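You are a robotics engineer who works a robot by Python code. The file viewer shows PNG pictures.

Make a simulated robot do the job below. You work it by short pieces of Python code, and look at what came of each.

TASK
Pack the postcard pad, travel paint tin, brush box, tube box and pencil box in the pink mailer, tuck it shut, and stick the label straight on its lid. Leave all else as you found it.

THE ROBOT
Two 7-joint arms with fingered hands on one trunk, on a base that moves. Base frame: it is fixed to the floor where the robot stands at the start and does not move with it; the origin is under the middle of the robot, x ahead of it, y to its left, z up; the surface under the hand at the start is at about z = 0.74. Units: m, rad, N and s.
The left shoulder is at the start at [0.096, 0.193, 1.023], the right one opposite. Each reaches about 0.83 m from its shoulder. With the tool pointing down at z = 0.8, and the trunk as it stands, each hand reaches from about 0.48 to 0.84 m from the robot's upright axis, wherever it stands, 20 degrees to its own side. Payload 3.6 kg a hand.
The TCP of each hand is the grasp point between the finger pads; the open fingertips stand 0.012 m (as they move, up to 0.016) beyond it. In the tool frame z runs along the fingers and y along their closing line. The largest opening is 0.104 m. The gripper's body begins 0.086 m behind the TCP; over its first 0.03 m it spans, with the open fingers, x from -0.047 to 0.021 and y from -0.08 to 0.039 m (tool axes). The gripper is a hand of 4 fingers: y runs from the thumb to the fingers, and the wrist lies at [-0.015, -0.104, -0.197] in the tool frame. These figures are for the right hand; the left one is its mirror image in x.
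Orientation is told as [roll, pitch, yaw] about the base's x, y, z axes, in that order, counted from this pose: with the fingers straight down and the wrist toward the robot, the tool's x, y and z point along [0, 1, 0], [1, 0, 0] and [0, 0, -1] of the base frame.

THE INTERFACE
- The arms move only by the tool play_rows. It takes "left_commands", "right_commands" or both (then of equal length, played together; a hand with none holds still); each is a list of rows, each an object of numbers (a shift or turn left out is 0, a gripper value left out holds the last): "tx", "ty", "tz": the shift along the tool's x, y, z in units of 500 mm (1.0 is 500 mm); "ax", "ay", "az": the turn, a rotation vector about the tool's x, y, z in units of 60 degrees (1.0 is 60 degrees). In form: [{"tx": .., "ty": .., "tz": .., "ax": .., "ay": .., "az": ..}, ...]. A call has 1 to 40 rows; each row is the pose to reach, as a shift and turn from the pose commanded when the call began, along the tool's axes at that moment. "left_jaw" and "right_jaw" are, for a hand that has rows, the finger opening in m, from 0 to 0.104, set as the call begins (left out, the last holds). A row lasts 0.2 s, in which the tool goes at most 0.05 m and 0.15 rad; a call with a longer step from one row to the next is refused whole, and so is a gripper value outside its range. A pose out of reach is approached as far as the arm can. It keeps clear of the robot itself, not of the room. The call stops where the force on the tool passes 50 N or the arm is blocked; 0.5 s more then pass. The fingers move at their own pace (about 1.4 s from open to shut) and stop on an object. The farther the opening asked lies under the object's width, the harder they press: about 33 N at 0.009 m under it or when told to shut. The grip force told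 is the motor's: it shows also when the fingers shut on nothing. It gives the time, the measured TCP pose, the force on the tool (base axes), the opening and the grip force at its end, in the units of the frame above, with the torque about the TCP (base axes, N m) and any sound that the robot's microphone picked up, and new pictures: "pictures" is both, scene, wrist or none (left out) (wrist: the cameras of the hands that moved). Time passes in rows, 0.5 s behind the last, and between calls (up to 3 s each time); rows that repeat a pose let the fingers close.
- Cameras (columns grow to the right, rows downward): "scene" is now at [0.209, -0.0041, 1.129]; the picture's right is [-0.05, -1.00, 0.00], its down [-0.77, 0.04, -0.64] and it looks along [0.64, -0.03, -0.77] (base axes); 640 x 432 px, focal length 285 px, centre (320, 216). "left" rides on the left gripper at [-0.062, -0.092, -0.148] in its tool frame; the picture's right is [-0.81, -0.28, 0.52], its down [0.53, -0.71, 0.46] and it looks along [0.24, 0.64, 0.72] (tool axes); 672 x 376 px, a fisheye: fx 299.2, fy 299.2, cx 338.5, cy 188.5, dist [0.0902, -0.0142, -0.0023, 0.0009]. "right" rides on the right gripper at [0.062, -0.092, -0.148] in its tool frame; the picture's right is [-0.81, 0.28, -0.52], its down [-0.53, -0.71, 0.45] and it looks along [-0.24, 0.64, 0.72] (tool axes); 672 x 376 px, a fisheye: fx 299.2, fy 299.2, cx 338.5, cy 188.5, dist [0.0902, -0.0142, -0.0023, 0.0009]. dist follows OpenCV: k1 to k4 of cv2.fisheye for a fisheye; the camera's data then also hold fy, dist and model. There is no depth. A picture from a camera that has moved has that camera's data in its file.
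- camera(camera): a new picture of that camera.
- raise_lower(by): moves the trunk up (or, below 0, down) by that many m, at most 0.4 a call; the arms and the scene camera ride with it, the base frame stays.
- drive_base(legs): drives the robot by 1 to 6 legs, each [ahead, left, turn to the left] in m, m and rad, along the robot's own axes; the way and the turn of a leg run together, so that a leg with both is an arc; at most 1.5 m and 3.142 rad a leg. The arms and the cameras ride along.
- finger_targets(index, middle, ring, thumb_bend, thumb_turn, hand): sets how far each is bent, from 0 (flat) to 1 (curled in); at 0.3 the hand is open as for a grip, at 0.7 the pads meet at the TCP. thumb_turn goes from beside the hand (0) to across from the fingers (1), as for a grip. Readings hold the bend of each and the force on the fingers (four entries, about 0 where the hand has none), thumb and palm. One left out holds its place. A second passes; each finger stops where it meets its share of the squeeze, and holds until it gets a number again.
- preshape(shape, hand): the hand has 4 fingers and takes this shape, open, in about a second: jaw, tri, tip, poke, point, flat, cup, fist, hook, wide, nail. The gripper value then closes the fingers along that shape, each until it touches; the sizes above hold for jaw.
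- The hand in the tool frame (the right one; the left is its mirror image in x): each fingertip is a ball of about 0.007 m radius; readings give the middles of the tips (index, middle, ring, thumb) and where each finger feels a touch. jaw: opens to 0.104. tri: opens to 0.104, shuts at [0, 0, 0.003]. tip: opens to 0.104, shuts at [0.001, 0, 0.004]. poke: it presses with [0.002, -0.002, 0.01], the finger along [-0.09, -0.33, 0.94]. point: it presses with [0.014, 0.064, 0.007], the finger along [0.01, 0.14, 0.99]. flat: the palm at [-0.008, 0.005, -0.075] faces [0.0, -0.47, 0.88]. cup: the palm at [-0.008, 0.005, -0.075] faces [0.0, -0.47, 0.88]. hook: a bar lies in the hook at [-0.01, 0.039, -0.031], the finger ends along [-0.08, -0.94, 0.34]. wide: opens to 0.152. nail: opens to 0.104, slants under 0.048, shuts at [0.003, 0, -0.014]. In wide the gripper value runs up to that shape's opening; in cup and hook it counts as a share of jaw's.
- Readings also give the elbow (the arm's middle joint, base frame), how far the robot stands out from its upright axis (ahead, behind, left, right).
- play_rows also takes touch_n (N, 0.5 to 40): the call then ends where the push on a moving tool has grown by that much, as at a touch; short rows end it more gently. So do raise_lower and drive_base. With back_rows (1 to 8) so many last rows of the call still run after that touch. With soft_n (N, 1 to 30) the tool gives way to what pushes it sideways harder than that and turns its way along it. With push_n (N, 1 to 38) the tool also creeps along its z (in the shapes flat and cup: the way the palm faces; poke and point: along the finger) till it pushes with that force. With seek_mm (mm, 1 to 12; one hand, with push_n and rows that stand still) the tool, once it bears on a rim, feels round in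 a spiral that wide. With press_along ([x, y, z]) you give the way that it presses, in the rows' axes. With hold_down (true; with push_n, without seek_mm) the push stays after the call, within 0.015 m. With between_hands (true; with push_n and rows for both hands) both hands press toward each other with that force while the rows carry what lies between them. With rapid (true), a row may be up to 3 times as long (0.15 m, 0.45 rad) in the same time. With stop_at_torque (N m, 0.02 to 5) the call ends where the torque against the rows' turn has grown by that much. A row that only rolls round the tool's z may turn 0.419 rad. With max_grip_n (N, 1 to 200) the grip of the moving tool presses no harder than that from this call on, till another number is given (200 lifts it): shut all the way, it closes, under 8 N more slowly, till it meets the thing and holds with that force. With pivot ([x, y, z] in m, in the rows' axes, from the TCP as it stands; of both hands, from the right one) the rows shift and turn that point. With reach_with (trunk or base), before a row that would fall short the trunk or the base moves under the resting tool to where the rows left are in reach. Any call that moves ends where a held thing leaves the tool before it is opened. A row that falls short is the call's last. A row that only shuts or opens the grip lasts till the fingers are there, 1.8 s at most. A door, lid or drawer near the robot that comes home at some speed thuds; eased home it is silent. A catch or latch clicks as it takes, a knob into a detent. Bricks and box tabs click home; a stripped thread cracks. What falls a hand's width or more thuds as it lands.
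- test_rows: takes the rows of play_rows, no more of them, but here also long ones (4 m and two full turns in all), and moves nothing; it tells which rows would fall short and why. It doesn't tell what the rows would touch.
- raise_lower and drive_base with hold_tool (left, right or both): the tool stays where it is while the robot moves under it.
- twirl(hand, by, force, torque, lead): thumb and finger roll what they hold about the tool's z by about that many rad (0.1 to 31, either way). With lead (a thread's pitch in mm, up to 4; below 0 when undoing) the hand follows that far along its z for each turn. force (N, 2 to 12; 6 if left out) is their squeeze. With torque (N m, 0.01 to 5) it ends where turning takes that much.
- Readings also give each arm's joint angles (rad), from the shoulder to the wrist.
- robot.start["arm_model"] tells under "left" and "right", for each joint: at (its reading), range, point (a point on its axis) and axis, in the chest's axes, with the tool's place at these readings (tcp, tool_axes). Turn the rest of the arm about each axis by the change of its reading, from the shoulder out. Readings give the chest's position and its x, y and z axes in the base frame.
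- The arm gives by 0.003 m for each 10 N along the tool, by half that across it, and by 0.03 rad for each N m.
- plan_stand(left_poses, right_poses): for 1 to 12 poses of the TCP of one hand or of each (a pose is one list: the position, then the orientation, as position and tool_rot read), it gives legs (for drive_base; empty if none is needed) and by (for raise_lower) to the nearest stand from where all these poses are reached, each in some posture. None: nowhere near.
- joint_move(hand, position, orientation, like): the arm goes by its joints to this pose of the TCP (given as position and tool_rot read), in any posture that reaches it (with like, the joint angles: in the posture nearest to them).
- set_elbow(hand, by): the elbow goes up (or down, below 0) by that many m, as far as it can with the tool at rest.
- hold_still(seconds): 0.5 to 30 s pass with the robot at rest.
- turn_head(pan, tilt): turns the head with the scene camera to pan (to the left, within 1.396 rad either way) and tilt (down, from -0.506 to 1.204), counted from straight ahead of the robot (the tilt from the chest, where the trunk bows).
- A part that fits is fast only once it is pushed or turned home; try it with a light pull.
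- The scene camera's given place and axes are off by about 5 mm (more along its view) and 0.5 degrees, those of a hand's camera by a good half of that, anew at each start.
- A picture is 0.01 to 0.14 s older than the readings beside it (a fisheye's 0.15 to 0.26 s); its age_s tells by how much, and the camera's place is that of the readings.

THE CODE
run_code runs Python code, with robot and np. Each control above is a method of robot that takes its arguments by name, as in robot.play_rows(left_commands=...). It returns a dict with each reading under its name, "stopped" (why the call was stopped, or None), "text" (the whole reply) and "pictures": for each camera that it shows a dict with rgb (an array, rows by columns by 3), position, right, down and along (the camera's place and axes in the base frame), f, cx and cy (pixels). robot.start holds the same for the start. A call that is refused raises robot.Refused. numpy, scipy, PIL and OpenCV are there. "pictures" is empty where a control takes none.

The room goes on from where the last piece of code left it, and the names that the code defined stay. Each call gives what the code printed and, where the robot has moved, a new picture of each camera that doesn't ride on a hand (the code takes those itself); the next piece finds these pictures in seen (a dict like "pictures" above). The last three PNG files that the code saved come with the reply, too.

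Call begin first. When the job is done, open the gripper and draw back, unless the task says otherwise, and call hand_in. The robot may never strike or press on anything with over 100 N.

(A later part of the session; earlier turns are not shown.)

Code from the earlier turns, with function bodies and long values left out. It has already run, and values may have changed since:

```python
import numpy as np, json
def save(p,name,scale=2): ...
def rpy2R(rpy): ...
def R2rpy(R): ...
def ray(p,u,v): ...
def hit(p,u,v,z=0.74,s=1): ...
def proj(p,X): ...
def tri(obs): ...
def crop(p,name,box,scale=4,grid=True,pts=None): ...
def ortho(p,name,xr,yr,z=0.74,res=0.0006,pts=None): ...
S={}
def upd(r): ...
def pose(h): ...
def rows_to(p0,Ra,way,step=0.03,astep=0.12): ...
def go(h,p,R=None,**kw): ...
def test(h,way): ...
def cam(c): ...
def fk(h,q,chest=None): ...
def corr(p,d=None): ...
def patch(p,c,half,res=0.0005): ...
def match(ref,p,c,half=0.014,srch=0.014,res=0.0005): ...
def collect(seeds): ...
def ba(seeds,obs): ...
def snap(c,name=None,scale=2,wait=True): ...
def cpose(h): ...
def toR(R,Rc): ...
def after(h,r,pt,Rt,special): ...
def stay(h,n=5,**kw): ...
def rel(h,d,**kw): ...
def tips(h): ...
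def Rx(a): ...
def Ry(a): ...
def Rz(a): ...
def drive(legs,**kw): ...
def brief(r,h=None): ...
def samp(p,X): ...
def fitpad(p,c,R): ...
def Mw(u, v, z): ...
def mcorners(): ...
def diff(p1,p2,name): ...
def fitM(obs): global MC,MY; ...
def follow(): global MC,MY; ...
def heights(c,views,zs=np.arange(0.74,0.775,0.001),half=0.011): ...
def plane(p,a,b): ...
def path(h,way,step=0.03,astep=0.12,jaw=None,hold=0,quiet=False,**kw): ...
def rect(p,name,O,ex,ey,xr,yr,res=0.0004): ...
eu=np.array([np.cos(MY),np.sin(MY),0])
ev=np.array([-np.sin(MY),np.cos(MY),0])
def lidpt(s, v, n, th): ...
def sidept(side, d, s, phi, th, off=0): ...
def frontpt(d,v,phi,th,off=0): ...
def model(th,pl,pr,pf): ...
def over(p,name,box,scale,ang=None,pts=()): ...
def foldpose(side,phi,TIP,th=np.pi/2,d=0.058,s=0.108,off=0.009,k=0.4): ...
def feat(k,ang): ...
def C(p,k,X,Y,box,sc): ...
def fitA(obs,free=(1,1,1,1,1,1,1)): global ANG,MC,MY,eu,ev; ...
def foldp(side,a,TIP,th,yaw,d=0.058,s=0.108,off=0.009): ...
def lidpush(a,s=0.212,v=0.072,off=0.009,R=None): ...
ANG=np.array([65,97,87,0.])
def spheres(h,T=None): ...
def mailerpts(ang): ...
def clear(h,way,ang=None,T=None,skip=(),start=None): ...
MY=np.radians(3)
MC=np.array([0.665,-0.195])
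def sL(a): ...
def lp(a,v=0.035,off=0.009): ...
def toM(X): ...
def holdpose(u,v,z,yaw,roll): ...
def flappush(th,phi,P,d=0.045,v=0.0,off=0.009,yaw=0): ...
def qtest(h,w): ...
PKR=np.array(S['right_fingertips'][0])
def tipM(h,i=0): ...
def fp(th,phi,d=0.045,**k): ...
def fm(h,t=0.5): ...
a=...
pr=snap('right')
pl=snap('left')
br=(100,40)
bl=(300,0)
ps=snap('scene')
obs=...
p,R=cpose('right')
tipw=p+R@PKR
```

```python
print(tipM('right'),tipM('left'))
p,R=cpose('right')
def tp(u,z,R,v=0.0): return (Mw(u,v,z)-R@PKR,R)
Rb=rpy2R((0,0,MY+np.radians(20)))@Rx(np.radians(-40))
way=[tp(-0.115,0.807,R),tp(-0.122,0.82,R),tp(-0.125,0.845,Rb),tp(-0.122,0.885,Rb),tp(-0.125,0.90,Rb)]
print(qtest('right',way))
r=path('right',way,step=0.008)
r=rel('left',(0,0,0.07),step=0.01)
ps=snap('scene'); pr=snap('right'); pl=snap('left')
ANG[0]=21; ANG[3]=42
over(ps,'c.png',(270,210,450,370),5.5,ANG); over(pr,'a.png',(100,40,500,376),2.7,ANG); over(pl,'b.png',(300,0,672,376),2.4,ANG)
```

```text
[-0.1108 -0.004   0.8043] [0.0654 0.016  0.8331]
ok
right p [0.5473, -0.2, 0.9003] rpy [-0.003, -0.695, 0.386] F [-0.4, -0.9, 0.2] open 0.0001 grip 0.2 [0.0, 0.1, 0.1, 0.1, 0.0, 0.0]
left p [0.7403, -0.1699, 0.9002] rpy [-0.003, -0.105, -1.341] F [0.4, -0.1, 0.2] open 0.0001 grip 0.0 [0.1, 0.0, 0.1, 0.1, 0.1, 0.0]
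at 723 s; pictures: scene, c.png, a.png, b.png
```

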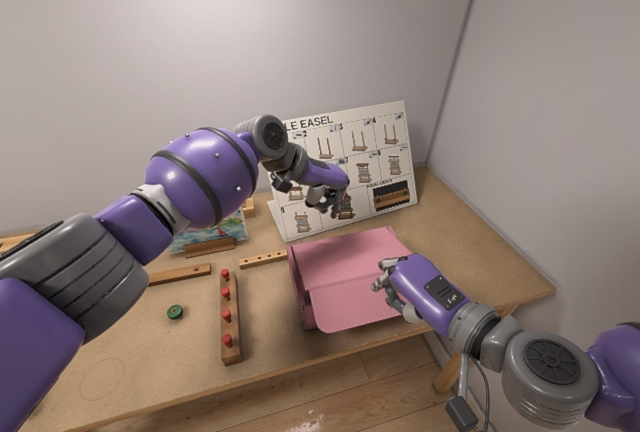

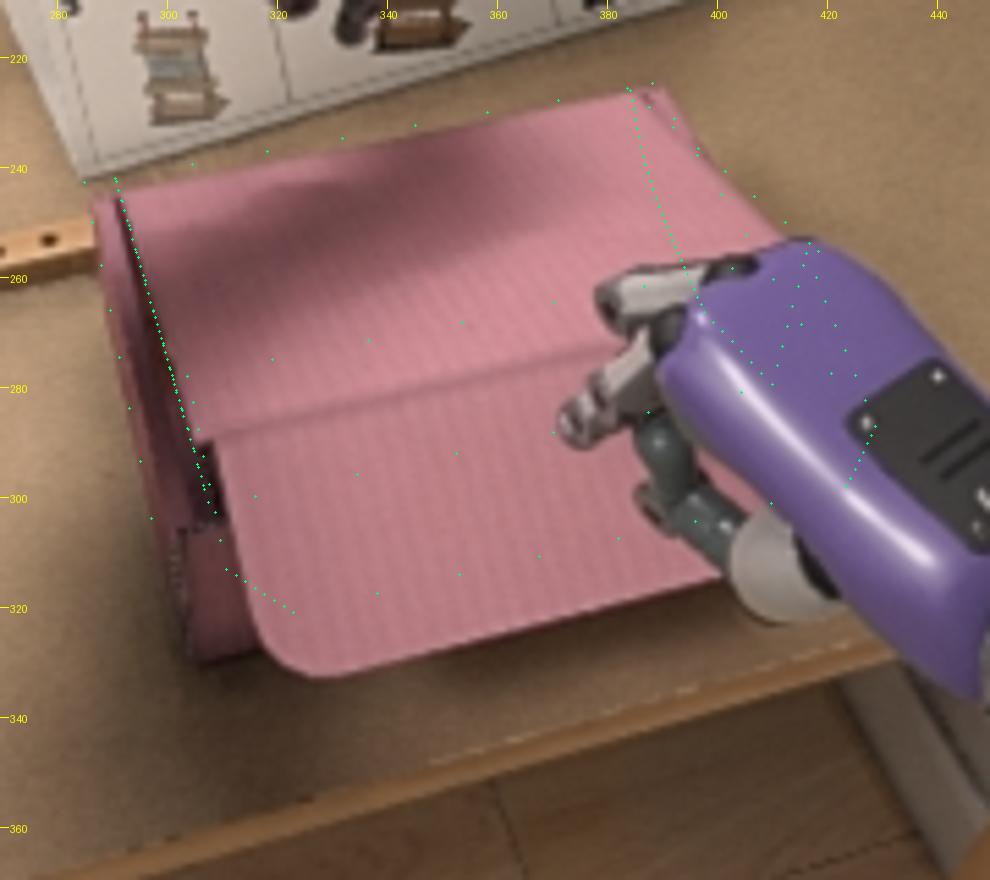

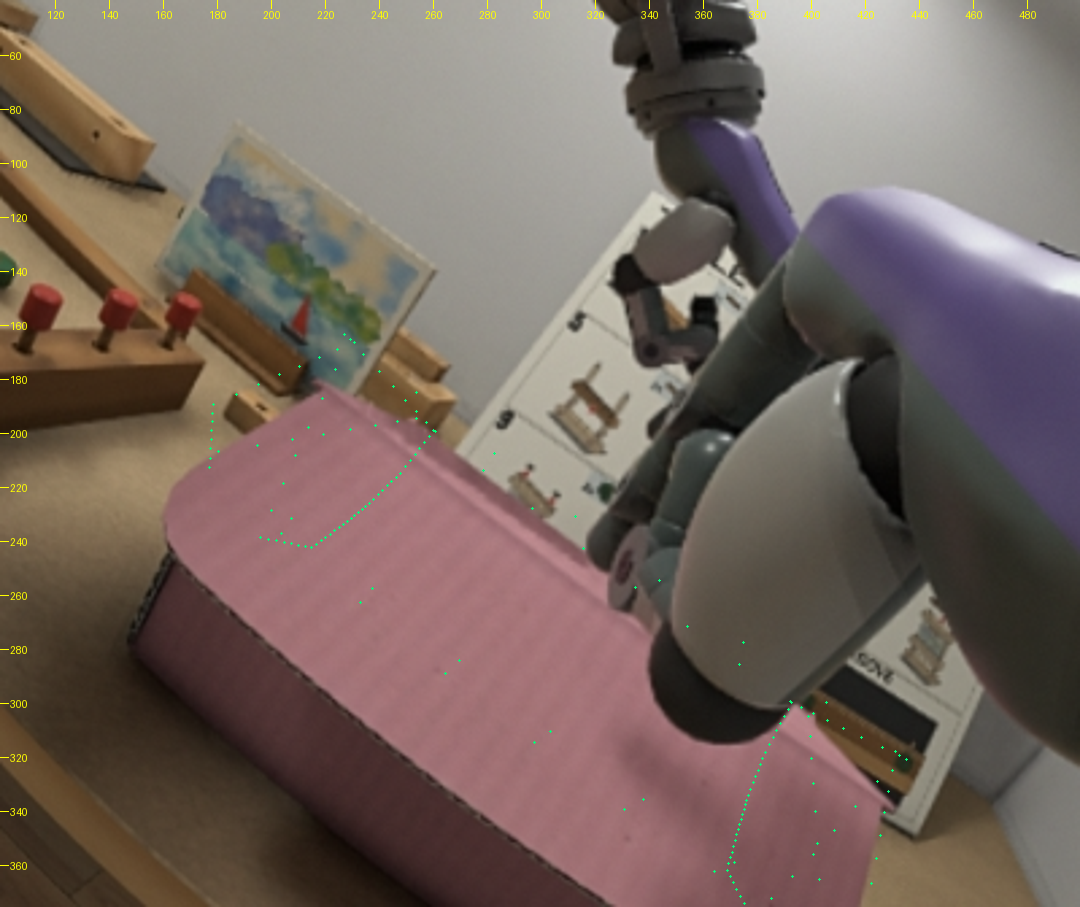

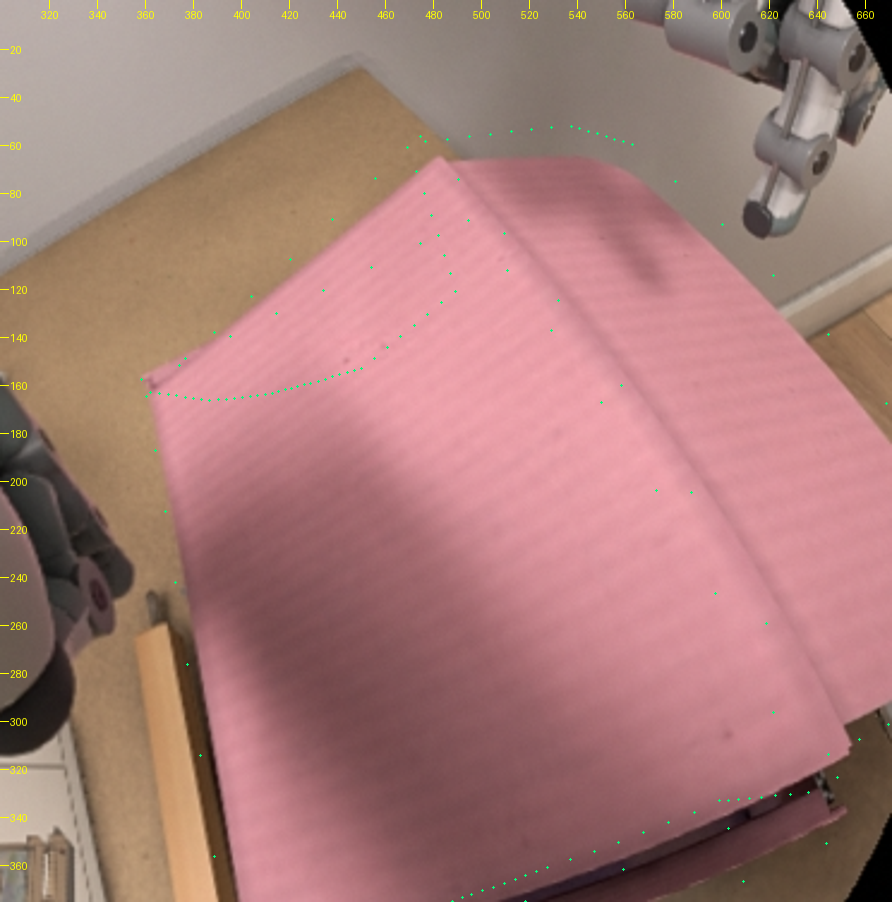

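```python
bs=(270,210); br=(100,40); bl=(300,0)
obs=[C(ps,'BLt',92,197,bs,5.5),C(ps,'BRt',664,88,bs,5.5),C(ps,'FLt',174,528,bs,5.5),C(ps,'FLb',190,665,bs,5.5),C(ps,'Llid',196,444,bs,5.5),C(ps,'Lfr',272,662,bs,5.5),
C(pr,'Llid',316,379,br,2.7),C(pr,'FLb',129,641,br,2.7),C(pr,'Lfr',166,510,br,2.7),C(pr,'Rlid',895,810,br,2.7),
C(pl,'BRt',143,377,bl,2.4),C(pl,'Rlid',441,155,bl,2.4),C(pl,'Llid',852,748,bl,2.4),C(pl,'FLt',846,810,bl,2.4),C(pl,'Rfr',618,168,bl,2.4)]
fitA(obs,free=(1,1,1,1,0,0,1))
def stop_pose(u,v,z,tilt,yaw=-90):
    R=rpy2R((0,0,MY+np.radians(yaw)))@Ry(np.radians(tilt))
    return Mw(u,v,z),R
for tilt in (0,10,20,30):
    w=[stop_pose(0.095,0.025,0.88,tilt),stop_pose(0.095,0.025,0.812,tilt)]
    print(tilt,w[1][1]@np.array([0,0,1.]),qtest('left',w))
print(S['chest position'],S['chest axes'])
k=hit(pl,300+138/2.4,636/2.4,0.756) if True else None
print('stick corner',toM(k), toM(hit(pl,300+166/2.4,626/2.4,0.756)))
```

```text
mailer [ 0.6698 -0.1946] 3.1 lid,L,R,F [15.5 97.2 88.  42.3] res [ 0.  -0.8 -0.8 -0.4 -0.8  0.8 -1.5 -1.6  0.2 -2.3  1.  -1.  -0.2 -0.1 -1.1  0.1 -2.8  0.9 -1.6  0.3  1.2 -1.1  0.6 -0.8  0.5 -1.4 -1.4  1.9 -3.5 -2.1]
0 [ 0.  0. -1.] left hand would fall short: row 2, 3, 4 (row 2: the arm is stretched; short by 0.011 m and 0.07 rad; the last pose is in reach with the trunk moved by -0.1 m; with reach_with the robot looks for a place from which the rows are in reach) | left fingertips at the 
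10 [ 0.1734  0.0093 -0.9848] ok
20 [ 0.3415  0.0184 -0.9397] ok
30 [ 0.4993  0.0269 -0.866 ] ok
[0.1793, -0.0374, 1.1712] [[0.8776, -0.0011, -0.4795], [0.0012, 1.0, 0.0], [0.4795, -0.0006, 0.8776]]
stick corner [ 0.1331 -0.0359  0.756 ] [ 0.118  -0.0358  0.756 ]
at 723 s; pictures: scene
```

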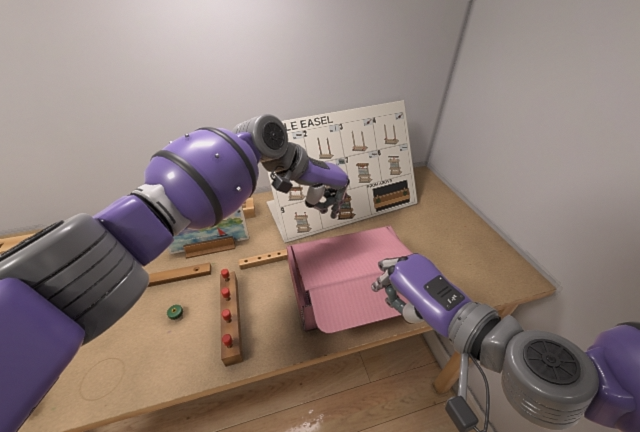

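```python
rel('right',(-0.02,0,0.035),quiet=True)
rel('left',(-0.0,0.0,0.02),quiet=True)
r=robot.preshape(shape='tip',hand='left'); upd(r)
r=robot.preshape(shape='jaw',hand='right'); upd(r)
stay('right',6,jaw=0.075,max_grip_n=30); stay('left',3,jaw=0.104)
print(S['left_fingertips'],S['right_fingertips'])
THR=np.array(S['right_fingertips'][3])
def thumbpush(th,phi,P=35,d=0.04,v=0.0,off=0.0095,yaw=12):
    R=rpy2R((0,0,MY+np.radians(yaw)))@Rx(np.radians(-P))
    return frontpt(d,v,np.radians(phi),np.radians(th),off)-R@THR,R
SP=stop_pose(0.097,0.025,0.814,15)
for ang in ([3,97,88,60],[33,97,88,108]): clear('left',[SP],ang=ang,start=SP)
def handgap(wr,wl):
    P,rad,nm=spheres('right'); Q,rq,nq=spheres('left'); A=wr[0]+P@wr[1].T; B=wl[0]+Q@wl[1].T
    D=np.linalg.norm(A[:,None]-B[None],axis=2)-rad[:,None]-rq[None]; i,j=np.unravel_index(D.argmin(),D.shape); return round(D.min(),3),nm[i],nq[j]
sq=[(18,38),(12,55),(9,68),(10,80),(14,88),(20,93),(26,97),(32,100),(32,109),(24,104)]
for a in sq:
    w=thumbpush(*a); print(a,handgap(w,SP),end=' '); clear('right',[w],ang=[a[0],97,88,a[1]],skip=('tip3',),start=w)
print(qtest('right',[thumbpush(*a) for a in sq]))
```

```text
right p [0.5439, -0.2005, 0.9073] rpy [-0.002, -0.697, 0.384] F [-0.1, 0.7, -0.5] open 0.0001 grip 0.0 [0.0, 0.0, 0.0, 0.0, 0.0, 0.0]
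   >> ['right hand out of reach, approached as far as the arm can: row 1 (row 1: joint 4 at its end (1 is at the shoulder); short by 0.011 m and 0.0 rad)']
right p [0.5437, -0.2004, 0.9075] rpy [-0.002, -0.697, 0.384] F [0.0, -0.5, 0.2] open 0.0763 grip 0.0 [0.1, 0.1, 0.0, 0.0, 0.0, 0.1]
left p [0.7401, -0.1703, 0.9195] rpy [-0.005, -0.105, -1.341] F [-0.3, -0.4, 0.8] open 0.0994 grip 0.1 [0.0, 0.0, 0.0, 0.0, 0.0, 0.0]
[[-0.0003, 0.0594, 0.0023], [0.0096, -0.005, -0.047], [0.0249, -0.0071, -0.055], [0.0, -0.0589, 0.0019]] [[0.0056, 0.0438, 0.0041], [-0.0116, 0.0437, 0.0049], [-0.0273, 0.0456, 0.0005], [-0.0004, -0.046, 0.0029]]
clearance left [(0.0043, 'f0', 'lid', 0.0)]
clearance left [(0.0043, 'f0', 'lid', 0.0)]
(18, 38) (np.float64(0.074), 'tip1', 'palm') clearance right [(0.0106, 'thumb', 'front', 0.0)]
(12, 55) (np.float64(0.075), 'tip2', 'palm') clearance right [(0.011, 'thumb', 'front', 1.0)]
(9, 68) (np.float64(0.074), 'tip2', 'f0') clearance right [(0.01, 'thumb', 'front', 0.0)]
(10, 80) (np.float64(0.068), 'tip2', 'f0') clearance right [(0.0091, 'thumb', 'front', 1.0)]
(14, 88) (np.float64(0.061), 'tip2', 'f0') clearance right [(0.0086, 'thumb', 'front', 1.0)]
(20, 93) (np.float64(0.054), 'tip2', 'palm') clearance right [(0.0087, 'thumb', 'front', 0.0)]
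(26, 97) (np.float64(0.048), 'tip1', 'palm') clearance right [(0.009, 'thumb', 'front', 1.0)]
(32, 100) (np.float64(0.042), 'tip1', 'palm') clearance right [(0.0093, 'thumb', 'front', 1.0)]
(32, 109) (np.float64(0.036), 'tip1', 'palm') clearance right [(0.0081, 'thumb', 'front', 0.0)]
(24, 104) (np.float64(0.045), 'tip2', 'palm') clearance right [(0.0077, 'thumb', 'front', 1.0)]
ok
at 730 s; pictures: scene
```

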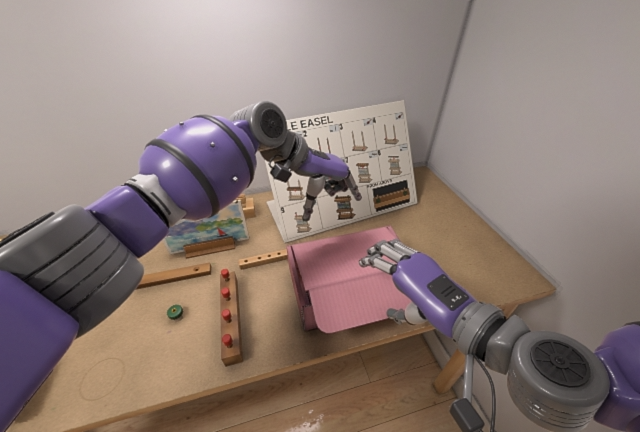

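```python
w=[stop_pose(0.101,0.025,0.87,15),stop_pose(0.101,0.025,0.814,15)]
c=clear('left',w); assert c>0.003
path('left',w,step=0.012,hold=1)
path('left',[stop_pose(0.0925,0.025,0.814,15)],step=0.002,hold=3)
print(tipM('left',0),tipM('left',3),S['left_finger forces'],S['left_mean force'])
w=[thumbpush(15.5,42,off=0.024),thumbpush(15.5,42,off=0.012)]
c=clear('right',w); q=qtest('right',w); print(q)
if c>-0.001 and q=='ok': path('right',w,step=0.008,hold=2)
print(tipM('right',3),S['right_finger forces'])
ps=snap('scene'); pr=snap('right'); pl=snap('left')
over(ps,'c.png',(270,210,450,370),5.5,ANG); over(pr,'a.png',(100,40,500,376),2.7,ANG); over(pl,'b.png',(200,0,672,376),2.4,ANG)
```

```text
clearance left [(0.0403, 'tip0', 'lid', 1.0), (0.0078, 'f0', 'lid', 1.0)]
left p [0.7691, -0.1625, 0.8114] rpy [0.265, 0.001, -1.518] F [0.6, -0.2, 0.4] open 0.0994 grip 0.0 [0.1, 0.0, 0.1, 0.0, 0.1, 0.1]
left p [0.7614, -0.1636, 0.8117] rpy [0.266, 0.0, -1.516] F [0.9, -0.1, 0.6] open 0.0994 grip 0.0 [0.0, 0.1, 0.0, 0.0, 0.1, 0.0]
[ 0.0935 -0.0334  0.8094] [0.0936 0.0849 0.8099] [0.0, 0.1, 0.0, 0.0, 0.1, 0.0] [0.02, -0.3, 0.4]
clearance right [(0.0147, 'tip3', 'front', 1.0), (0.0027, 'tip3', 'front', 1.0)]
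ok
right p [0.5905, -0.1913, 0.8864] rpy [0.0, -0.612, 0.268] F [-0.8, -0.2, 0.1] open 0.0763 grip 0.1 [0.1, 0.0, 0.1, 0.1, 0.0, 0.0]
[-0.1141 -0.0005  0.8576] [0.1, 0.0, 0.1, 0.1, 0.0, 0.0]
at 737 s; pictures: scene, c.png, a.png, b.png
```

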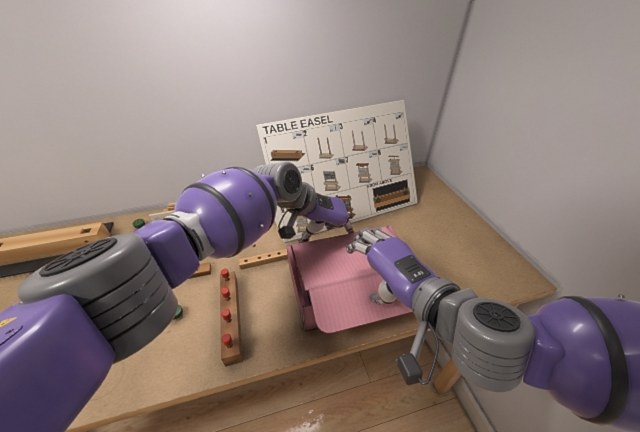

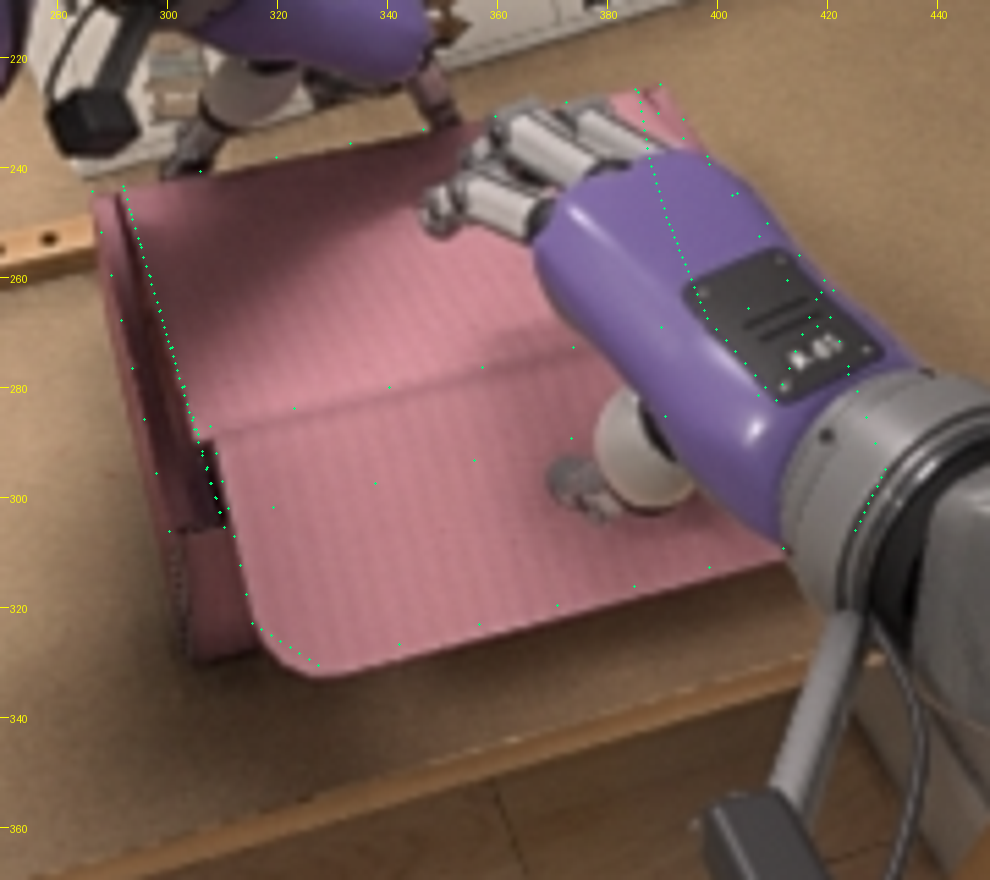

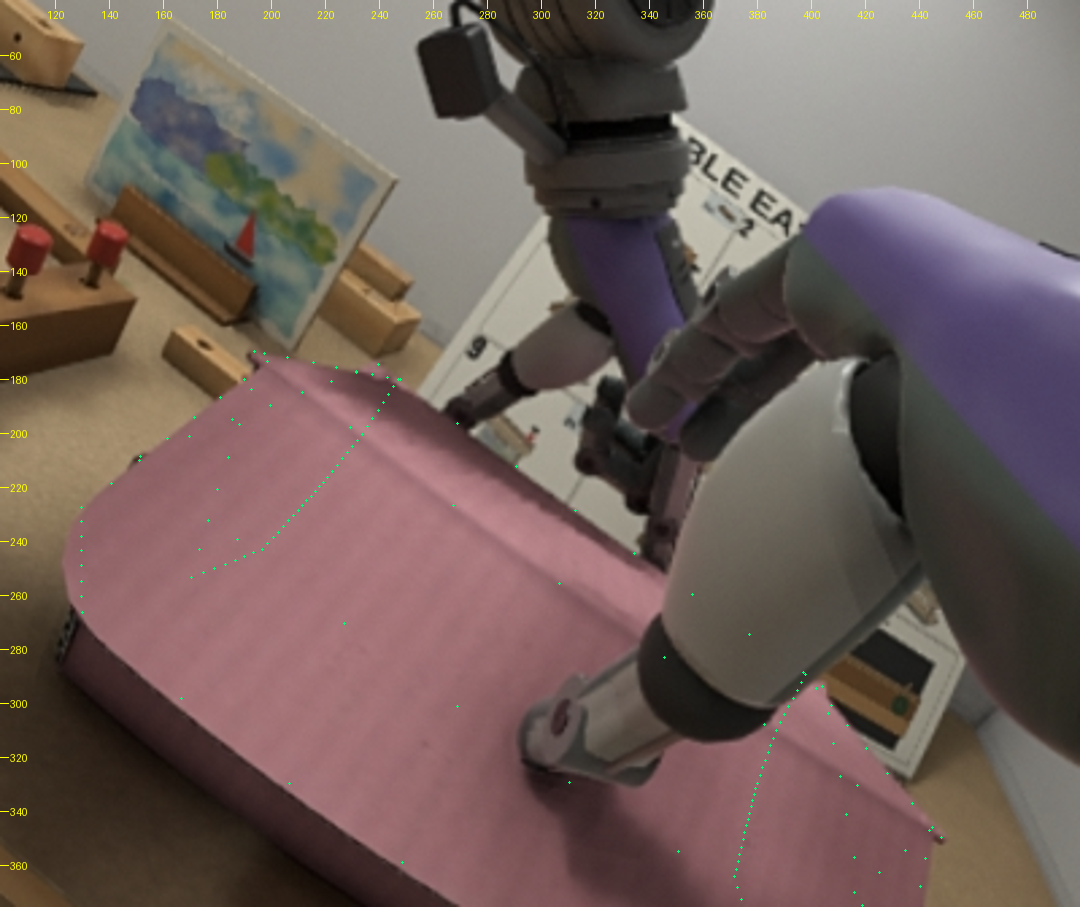

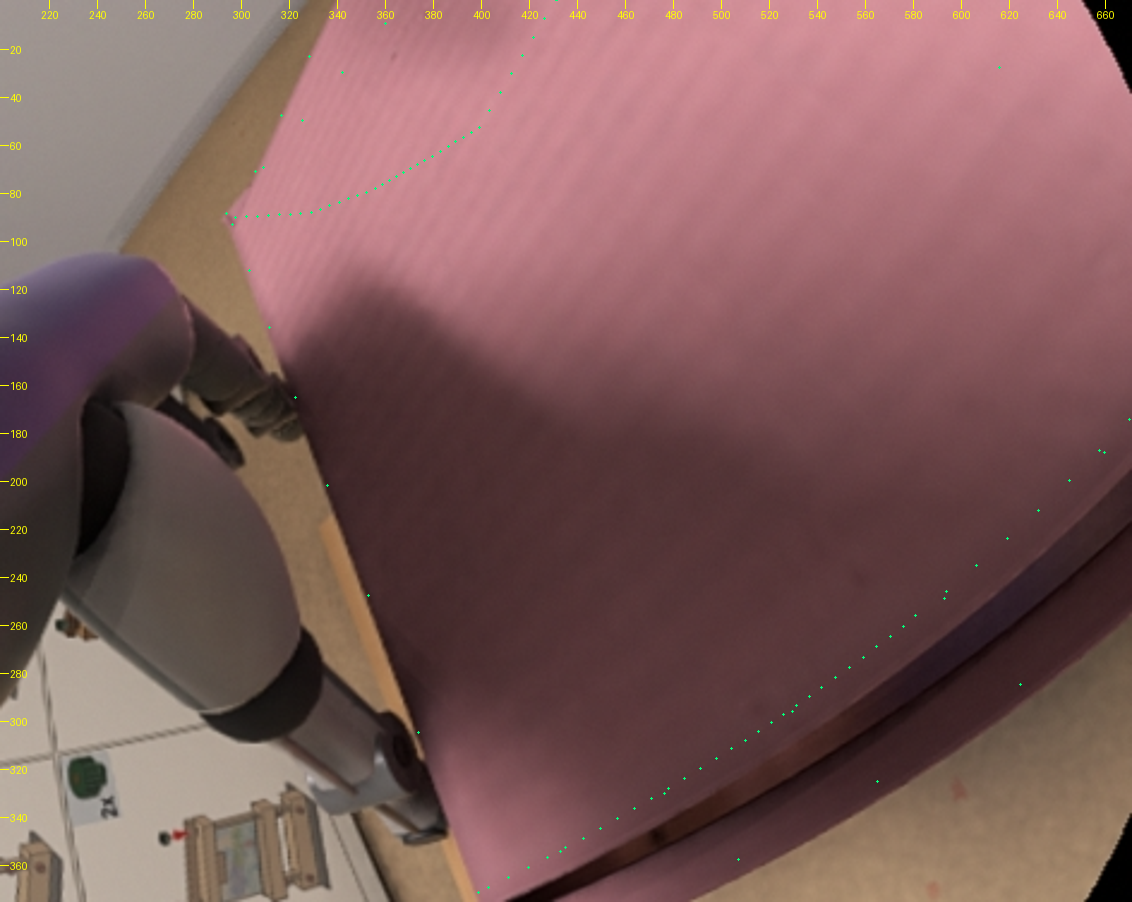

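```python
def runthumb(seq,tn=6,**k):
    for a in seq:
        r=path('right',[thumbpush(*a,**k)],step=0.004,hold=1,touch_n=tn,quiet=True)
        F=fm('right'); ps_=np.radians(a[1]-a[0]); Fn=-F[0]*np.sin(ps_)+F[2]*np.cos(ps_); Ft=-(F[0]*np.cos(ps_)+F[2]*np.sin(ps_))
        print(a,'F',F,'Fn %.1f Ft %.1f'%(Fn,Ft),'tip',tipM('right',3),'cmd',toM(frontpt(k.get('d',0.04),0,np.radians(a[1]),np.radians(a[0]),0.0095)),'L',S['left_finger forces'],np.round(S['left_mean force'],1))
        if r['stopped']: break
    ANG[0]=a[0]; ANG[3]=a[1]
def look3():
    global ps,pr,pl
    ps=snap('scene'); pr=snap('right'); pl=snap('left',wait=False)
    over(ps,'c.png',(270,210,450,370),5.5,ANG); over(pr,'a.png',(100,40,500,376),2.7,ANG); over(pl,'b.png',(200,0,672,376),2.0,ANG)
runthumb([(10,45),(5,49),(2.8,55),(3.5,63),(6,70),(10,79)])
look3()
```

```text
(10, 45) F [-0.2  0.1  0.6] Fn 0.6 Ft -0.2 tip [-0.1122  0.0012  0.8384] cmd [-0.1134  0.      0.8358] L [0.0, 0.0, 0.1, 0.0, 0.0, 0.1] [-0.   0.  -0.1]
(5, 49) F [-0.3  0.2  0.3] Fn 0.4 Ft 0.0 tip [-0.1114  0.0014  0.8165] cmd [-0.1123  0.      0.8166] L [0.0, 0.0, 0.0, 0.0, 0.0, 0.1] [ 0.2  0.1 -0.1]
(2.8, 55) F [-1.6  0.2  4.1] Fn 3.8 Ft -2.3 tip [-0.1095 -0.0003  0.8076] cmd [-0.1093 -0.      0.8058] L [0.0, 0.0, 0.0, 0.0, 0.1, 0.1] [-0.2  0.  -0.2]
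(3.5, 63) F [-3.2 -0.   3.2] Fn 4.4 Ft -1.1 tip [-0.1072 -0.0003  0.8062] cmd [-0.1057 -0.      0.8038] L [0.2, 0.0, 0.0, 0.0, 0.1, 0.1] [0.  0.2 0.2]
(6, 70) F [-2.5  1.   1.4] Fn 2.9 Ft -0.2 tip [-0.1019 -0.0003  0.8098] cmd [-0.1027 -0.      0.8084] L [1.1, 0.0, 0.0, 0.0, 0.0, 0.0] [ 0.9  0.  -0.2]
(10, 79) F [-1.5 -0.2  2.2] Fn 2.2 Ft -1.5 tip [-0.0974 -0.0008  0.8197] cmd [-0.0983 -0.      0.817 ] L [1.7, 0.0, 0.0, 0.1, 0.1, 0.1] [ 1.6 -0.9  0.7]
at 749 s; pictures: scene, c.png, a.png, b.png
```

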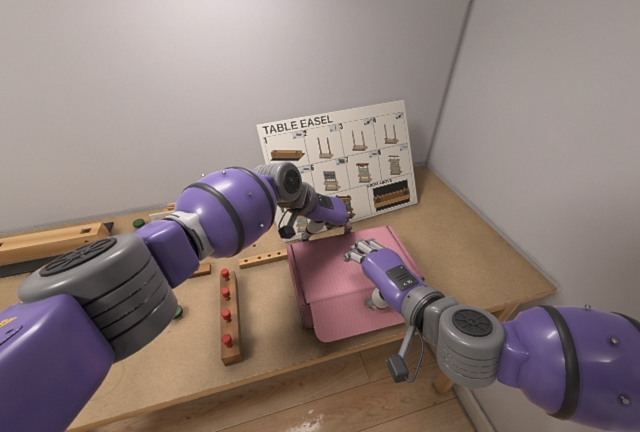

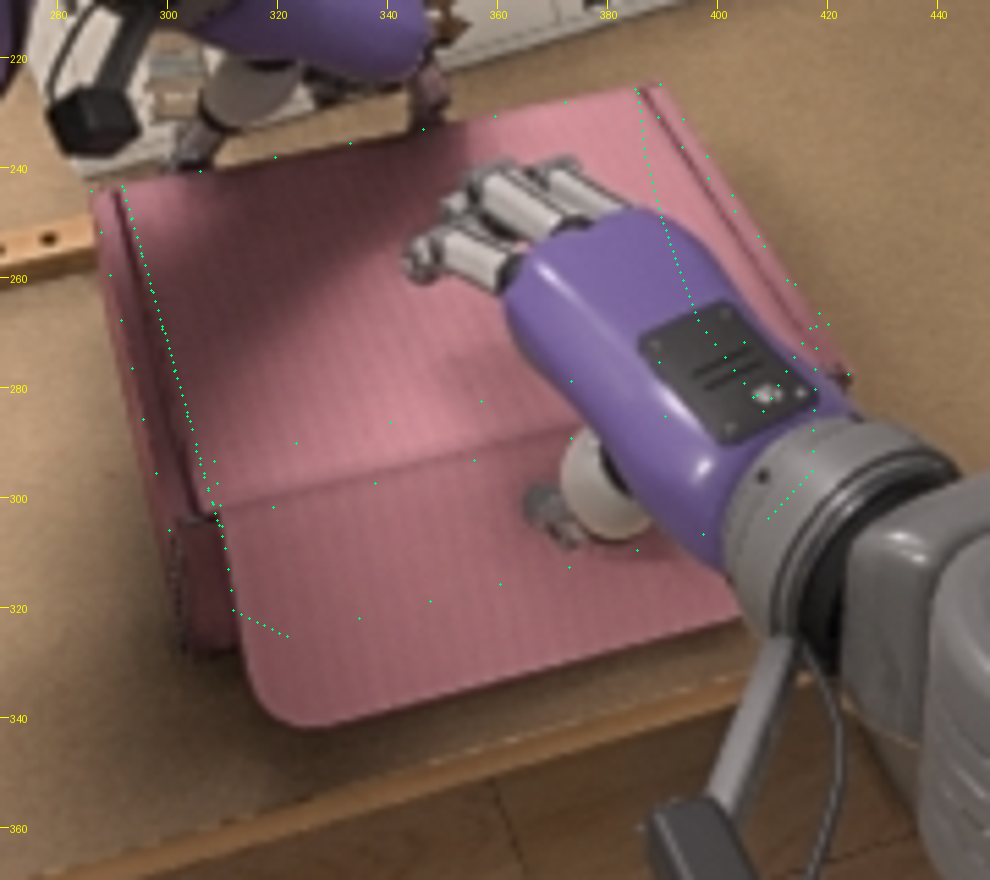

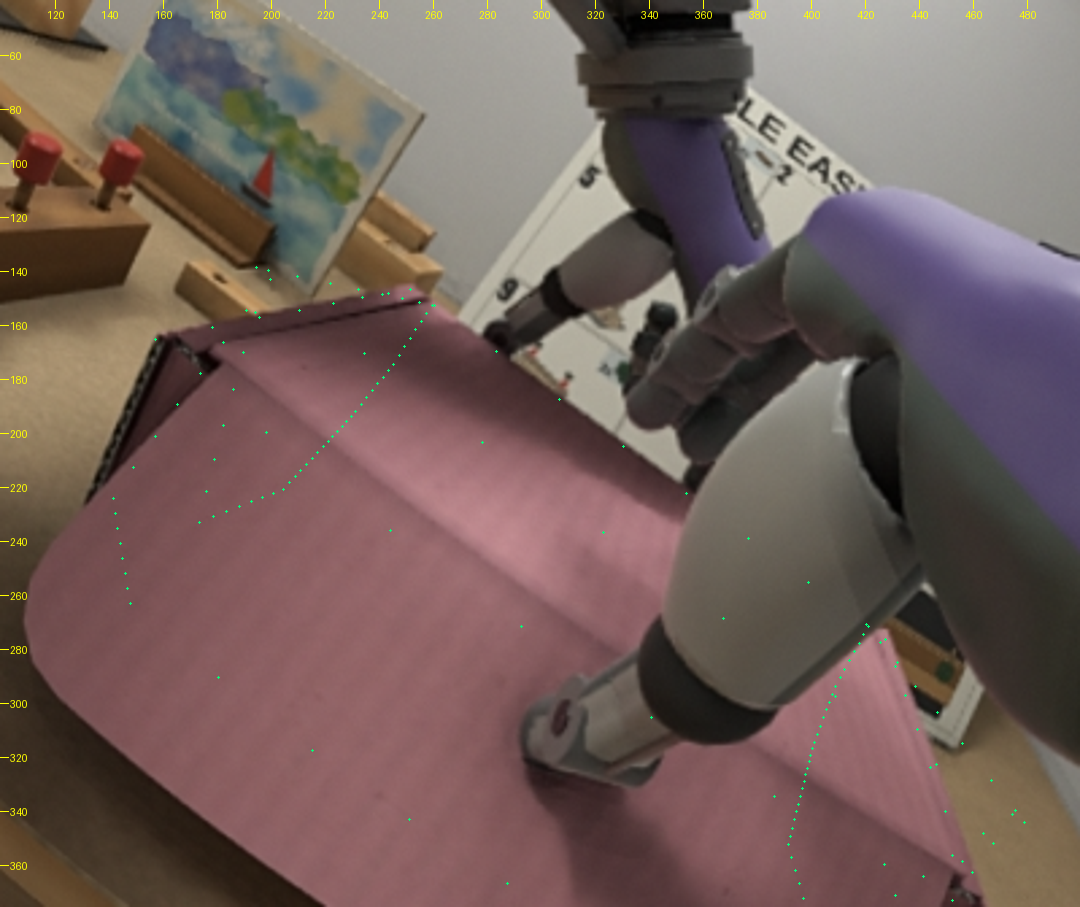

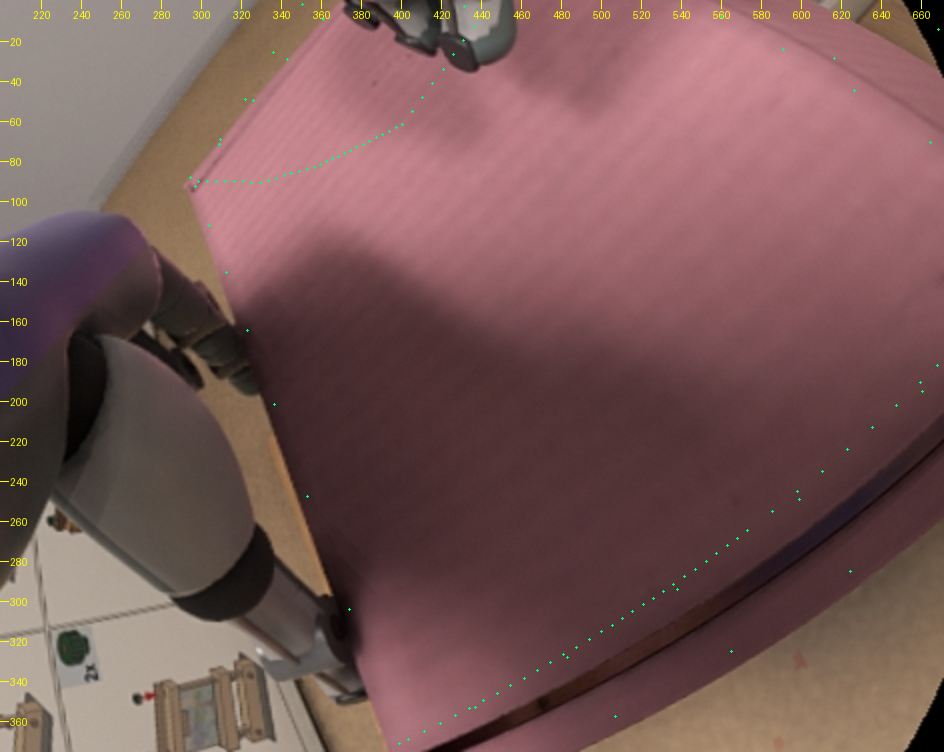

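```python
print('R touch',S['right_touch'],S['right_fingertips'],S['right_bend'])
print('L touch',S['left_touch'],S['left_fingertips'],S['left_bend'],tipM('left',0),tipM('left',3))
bs=(270,210); br=(100,40)
obs=[C(ps,'BLt',90,190,bs,5.5),C(ps,'BRt',660,83,bs,5.5),C(ps,'FLt',172,520,bs,5.5),C(ps,'FLb',186,657,bs,5.5),C(ps,'Llid',201,513,bs,5.5),C(ps,'Lfr',258,708,bs,5.5),C(ps,'FRt',853,376,bs,5.5),
C(pr,'Llid',210,344,br,2.7),C(pr,'FLt',162,333,br,2.7),C(pr,'Lfr',27,610,br,2.7),C(pr,'BLt',405,285,br,2.7),C(pr,'Rlid',962,872,br,2.7)]
fitA(obs,free=(1,1,1,1,0,0,1))
print(tipM('right',3))
crop(pr,'a.png',(260,230,400,370),7)
crop(pl,'b.png',(330,0,480,80),7)
```

```text
R touch [None, None, None, [-0.0059, -0.0487, 0.0114]] [[0.0056, 0.0438, 0.0041], [-0.0116, 0.0437, 0.0049], [-0.0273, 0.0456, 0.0005], [-0.0006, -0.045, 0.0031]] [0.41, 0.41, 0.41, 0.42, 0.99]
L touch [[-0.0095, 0.0473, -0.0146], None, None, None] [[-0.0014, 0.0473, 0.0056], [0.0096, -0.005, -0.047], [0.0249, -0.0071, -0.055], [-0.0002, -0.0596, 0.0023]] [0.38, 0.93, 0.95, 0.33, 0.97] [ 0.0936 -0.0214  0.8062] [0.0936 0.0855 0.8097]
mailer [ 0.6717 -0.1933] 3.2 lid,L,R,F [ 2.2 97.2 88.  51.3] res [-0.4 -0.3 -0.8 -0.3 -1.3  1.2 -1.6 -1.1 -0.1 -1.9  1.4 -0.7 -1.9 -1.   0.4 -0.6 -1.6  0.9 -0.4  1.   1.9  0.8  0.   0.6]
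[-0.0997 -0.0018  0.819 ]
at 749 s; pictures: a.png, b.png
```

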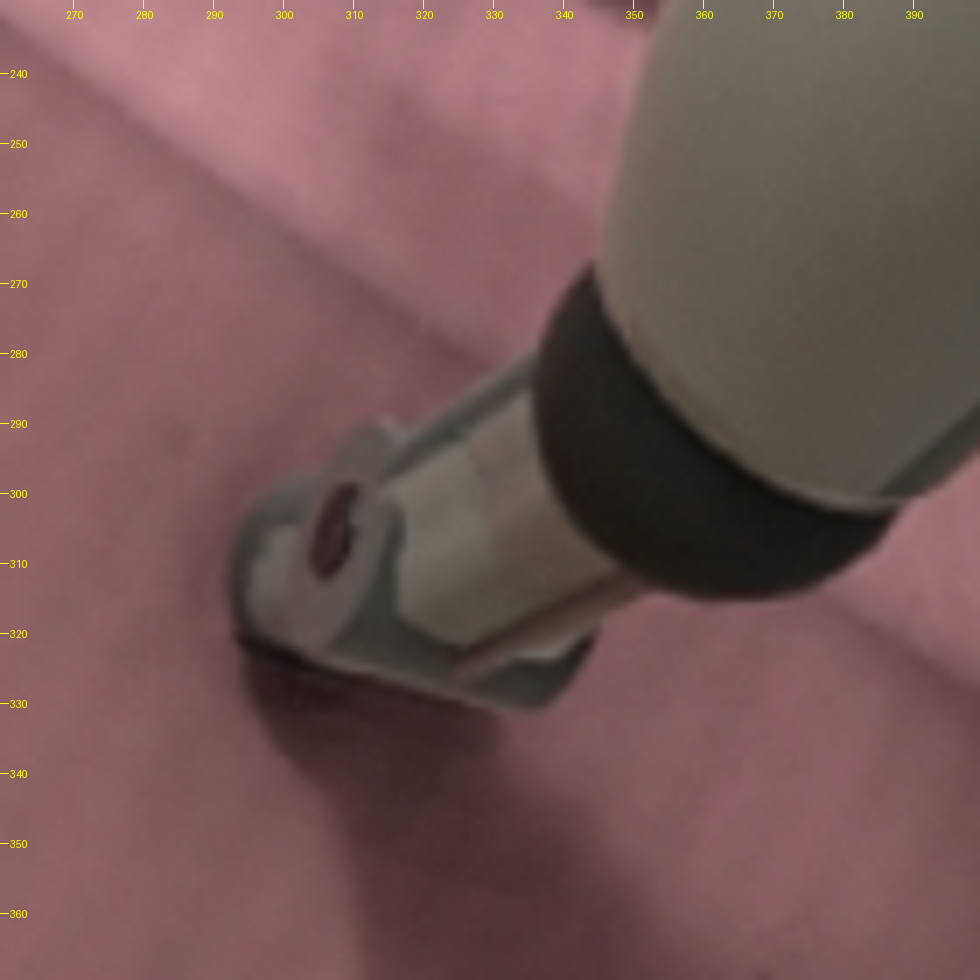

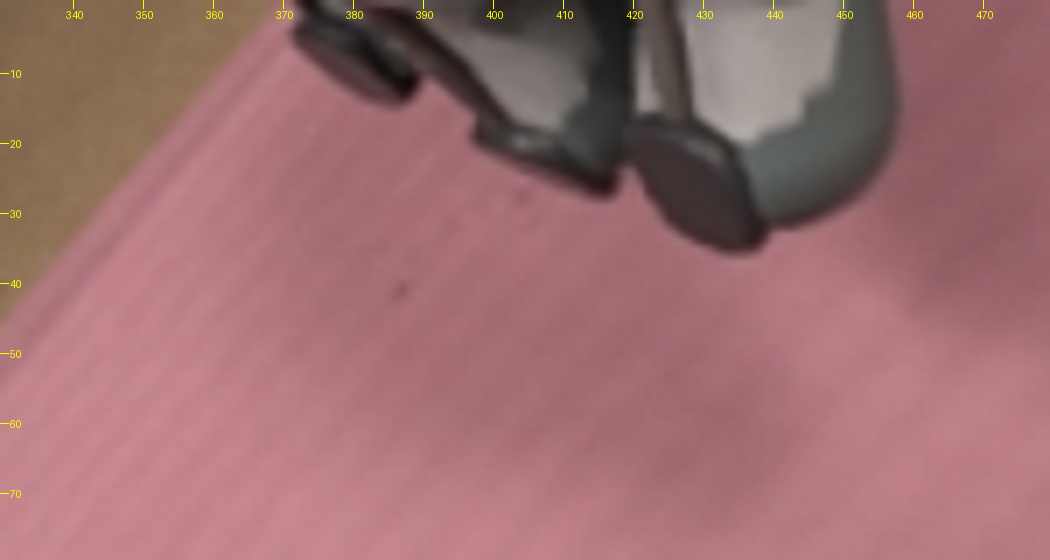

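```python
p,R=cpose('right')
path('right',[(p+np.array([-0.006,0,0.02]),R),(p+np.array([0.0,0,0.06]),R),(p+np.array([0.0,0,0.09]),R)],step=0.01)
stay('right',4,jaw=0.104)
r=robot.finger_targets(index=0.95,middle=0.95,ring=0.95,hand='right'); upd(r)
upd(robot.hold_still(seconds=0.7))
print(S['right_fingertips'],S['right_bend'])
THR=np.array(S['right_fingertips'][3])
KW=dict(P=14,yaw=5,off=0.0085)
SP=cpose('left')
sq=[(15,42),(5,49),(2.5,55),(3.5,63),(6,70),(10,80),(14,87),(20,93),(26,97),(32,100),(32,109),(24,104)]
for a in sq:
    w=thumbpush(*a,**KW); print(a,handgap(w,SP),end=' '); clear('right',[w],ang=[a[0],97,88,a[1]],skip=('tip3',),start=w)
print(qtest('right',[thumbpush(15,42,P=14,yaw=5,off=0.025)]+[thumbpush(*a,**KW) for a in sq]))
pr=snap('right','a.png'); pl=snap('left','b.png')
```

```text
right p [0.6068, -0.1899, 0.9368] rpy [0.002, -0.607, 0.263] F [-1.2, 0.5, 0.1] open 0.075 grip 0.0 [0.0, 0.1, 0.1, 0.1, 0.0, 0.0]
right p [0.6069, -0.1898, 0.9367] rpy [0.0, -0.607, 0.263] F [-0.6, 0.0, 0.3] open 0.0957 grip 0.1 [0.0, 0.1, 0.1, 0.0, 0.0, 0.0]
[[0.0037, -0.0128, -0.0131], [-0.0087, -0.0163, -0.0293], [-0.0245, -0.0185, -0.0268], [-0.0006, -0.0597, 0.0018]] [0.8, 0.86, 0.84, 0.34, 0.98]
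(15, 42) (np.float64(0.064), 'f1', 'palm') clearance right [(0.006, 'tip0', 'lid', 1.0)]
(5, 49) (np.float64(0.069), 'f1', 'palm') clearance right [(-0.0041, 'tip0', 'lid', 1.0)]
(2.5, 55) (np.float64(0.069), 'f1', 'f0') clearance right [(-0.0073, 'tip0', 'lid', 0.0)]
(3.5, 63) (np.float64(0.066), 'f1', 'f0') clearance right [(-0.0052, 'tip0', 'lid', 1.0)]
(6, 70) (np.float64(0.061), 'f1', 'f0') clearance right [(-0.0049, 'f0', 'lid', 1.0)]
(10, 80) (np.float64(0.055), 'f1', 'f0') clearance right [(-0.0046, 'f0', 'lid', 0.0)]
(14, 87) (np.float64(0.048), 'f1', 'palm') clearance right [(-0.0043, 'tip0', 'lid', 0.0)]
(20, 93) (np.float64(0.04), 'f1', 'palm') clearance right [(-0.0062, 'tip0', 'lid', 1.0)]
(26, 97) (np.float64(0.036), 'f1', 'palm') clearance right [(-0.0063, 'tip0', 'lid', 0.0)]
(32, 100) (np.float64(0.031), 'f0', 'palm') clearance right [(-0.0058, 'tip0', 'lid', 1.0)]
(32, 109) (np.float64(0.026), 'f0', 'palm') clearance right [(-0.0054, 'tip0', 'lid', 0.0)]
(24, 104) (np.float64(0.032), 'f1', 'palm') clearance right [(-0.0069, 'tip0', 'lid', 1.0)]
ok
at 765 s; pictures: scene, a.png, b.png
```

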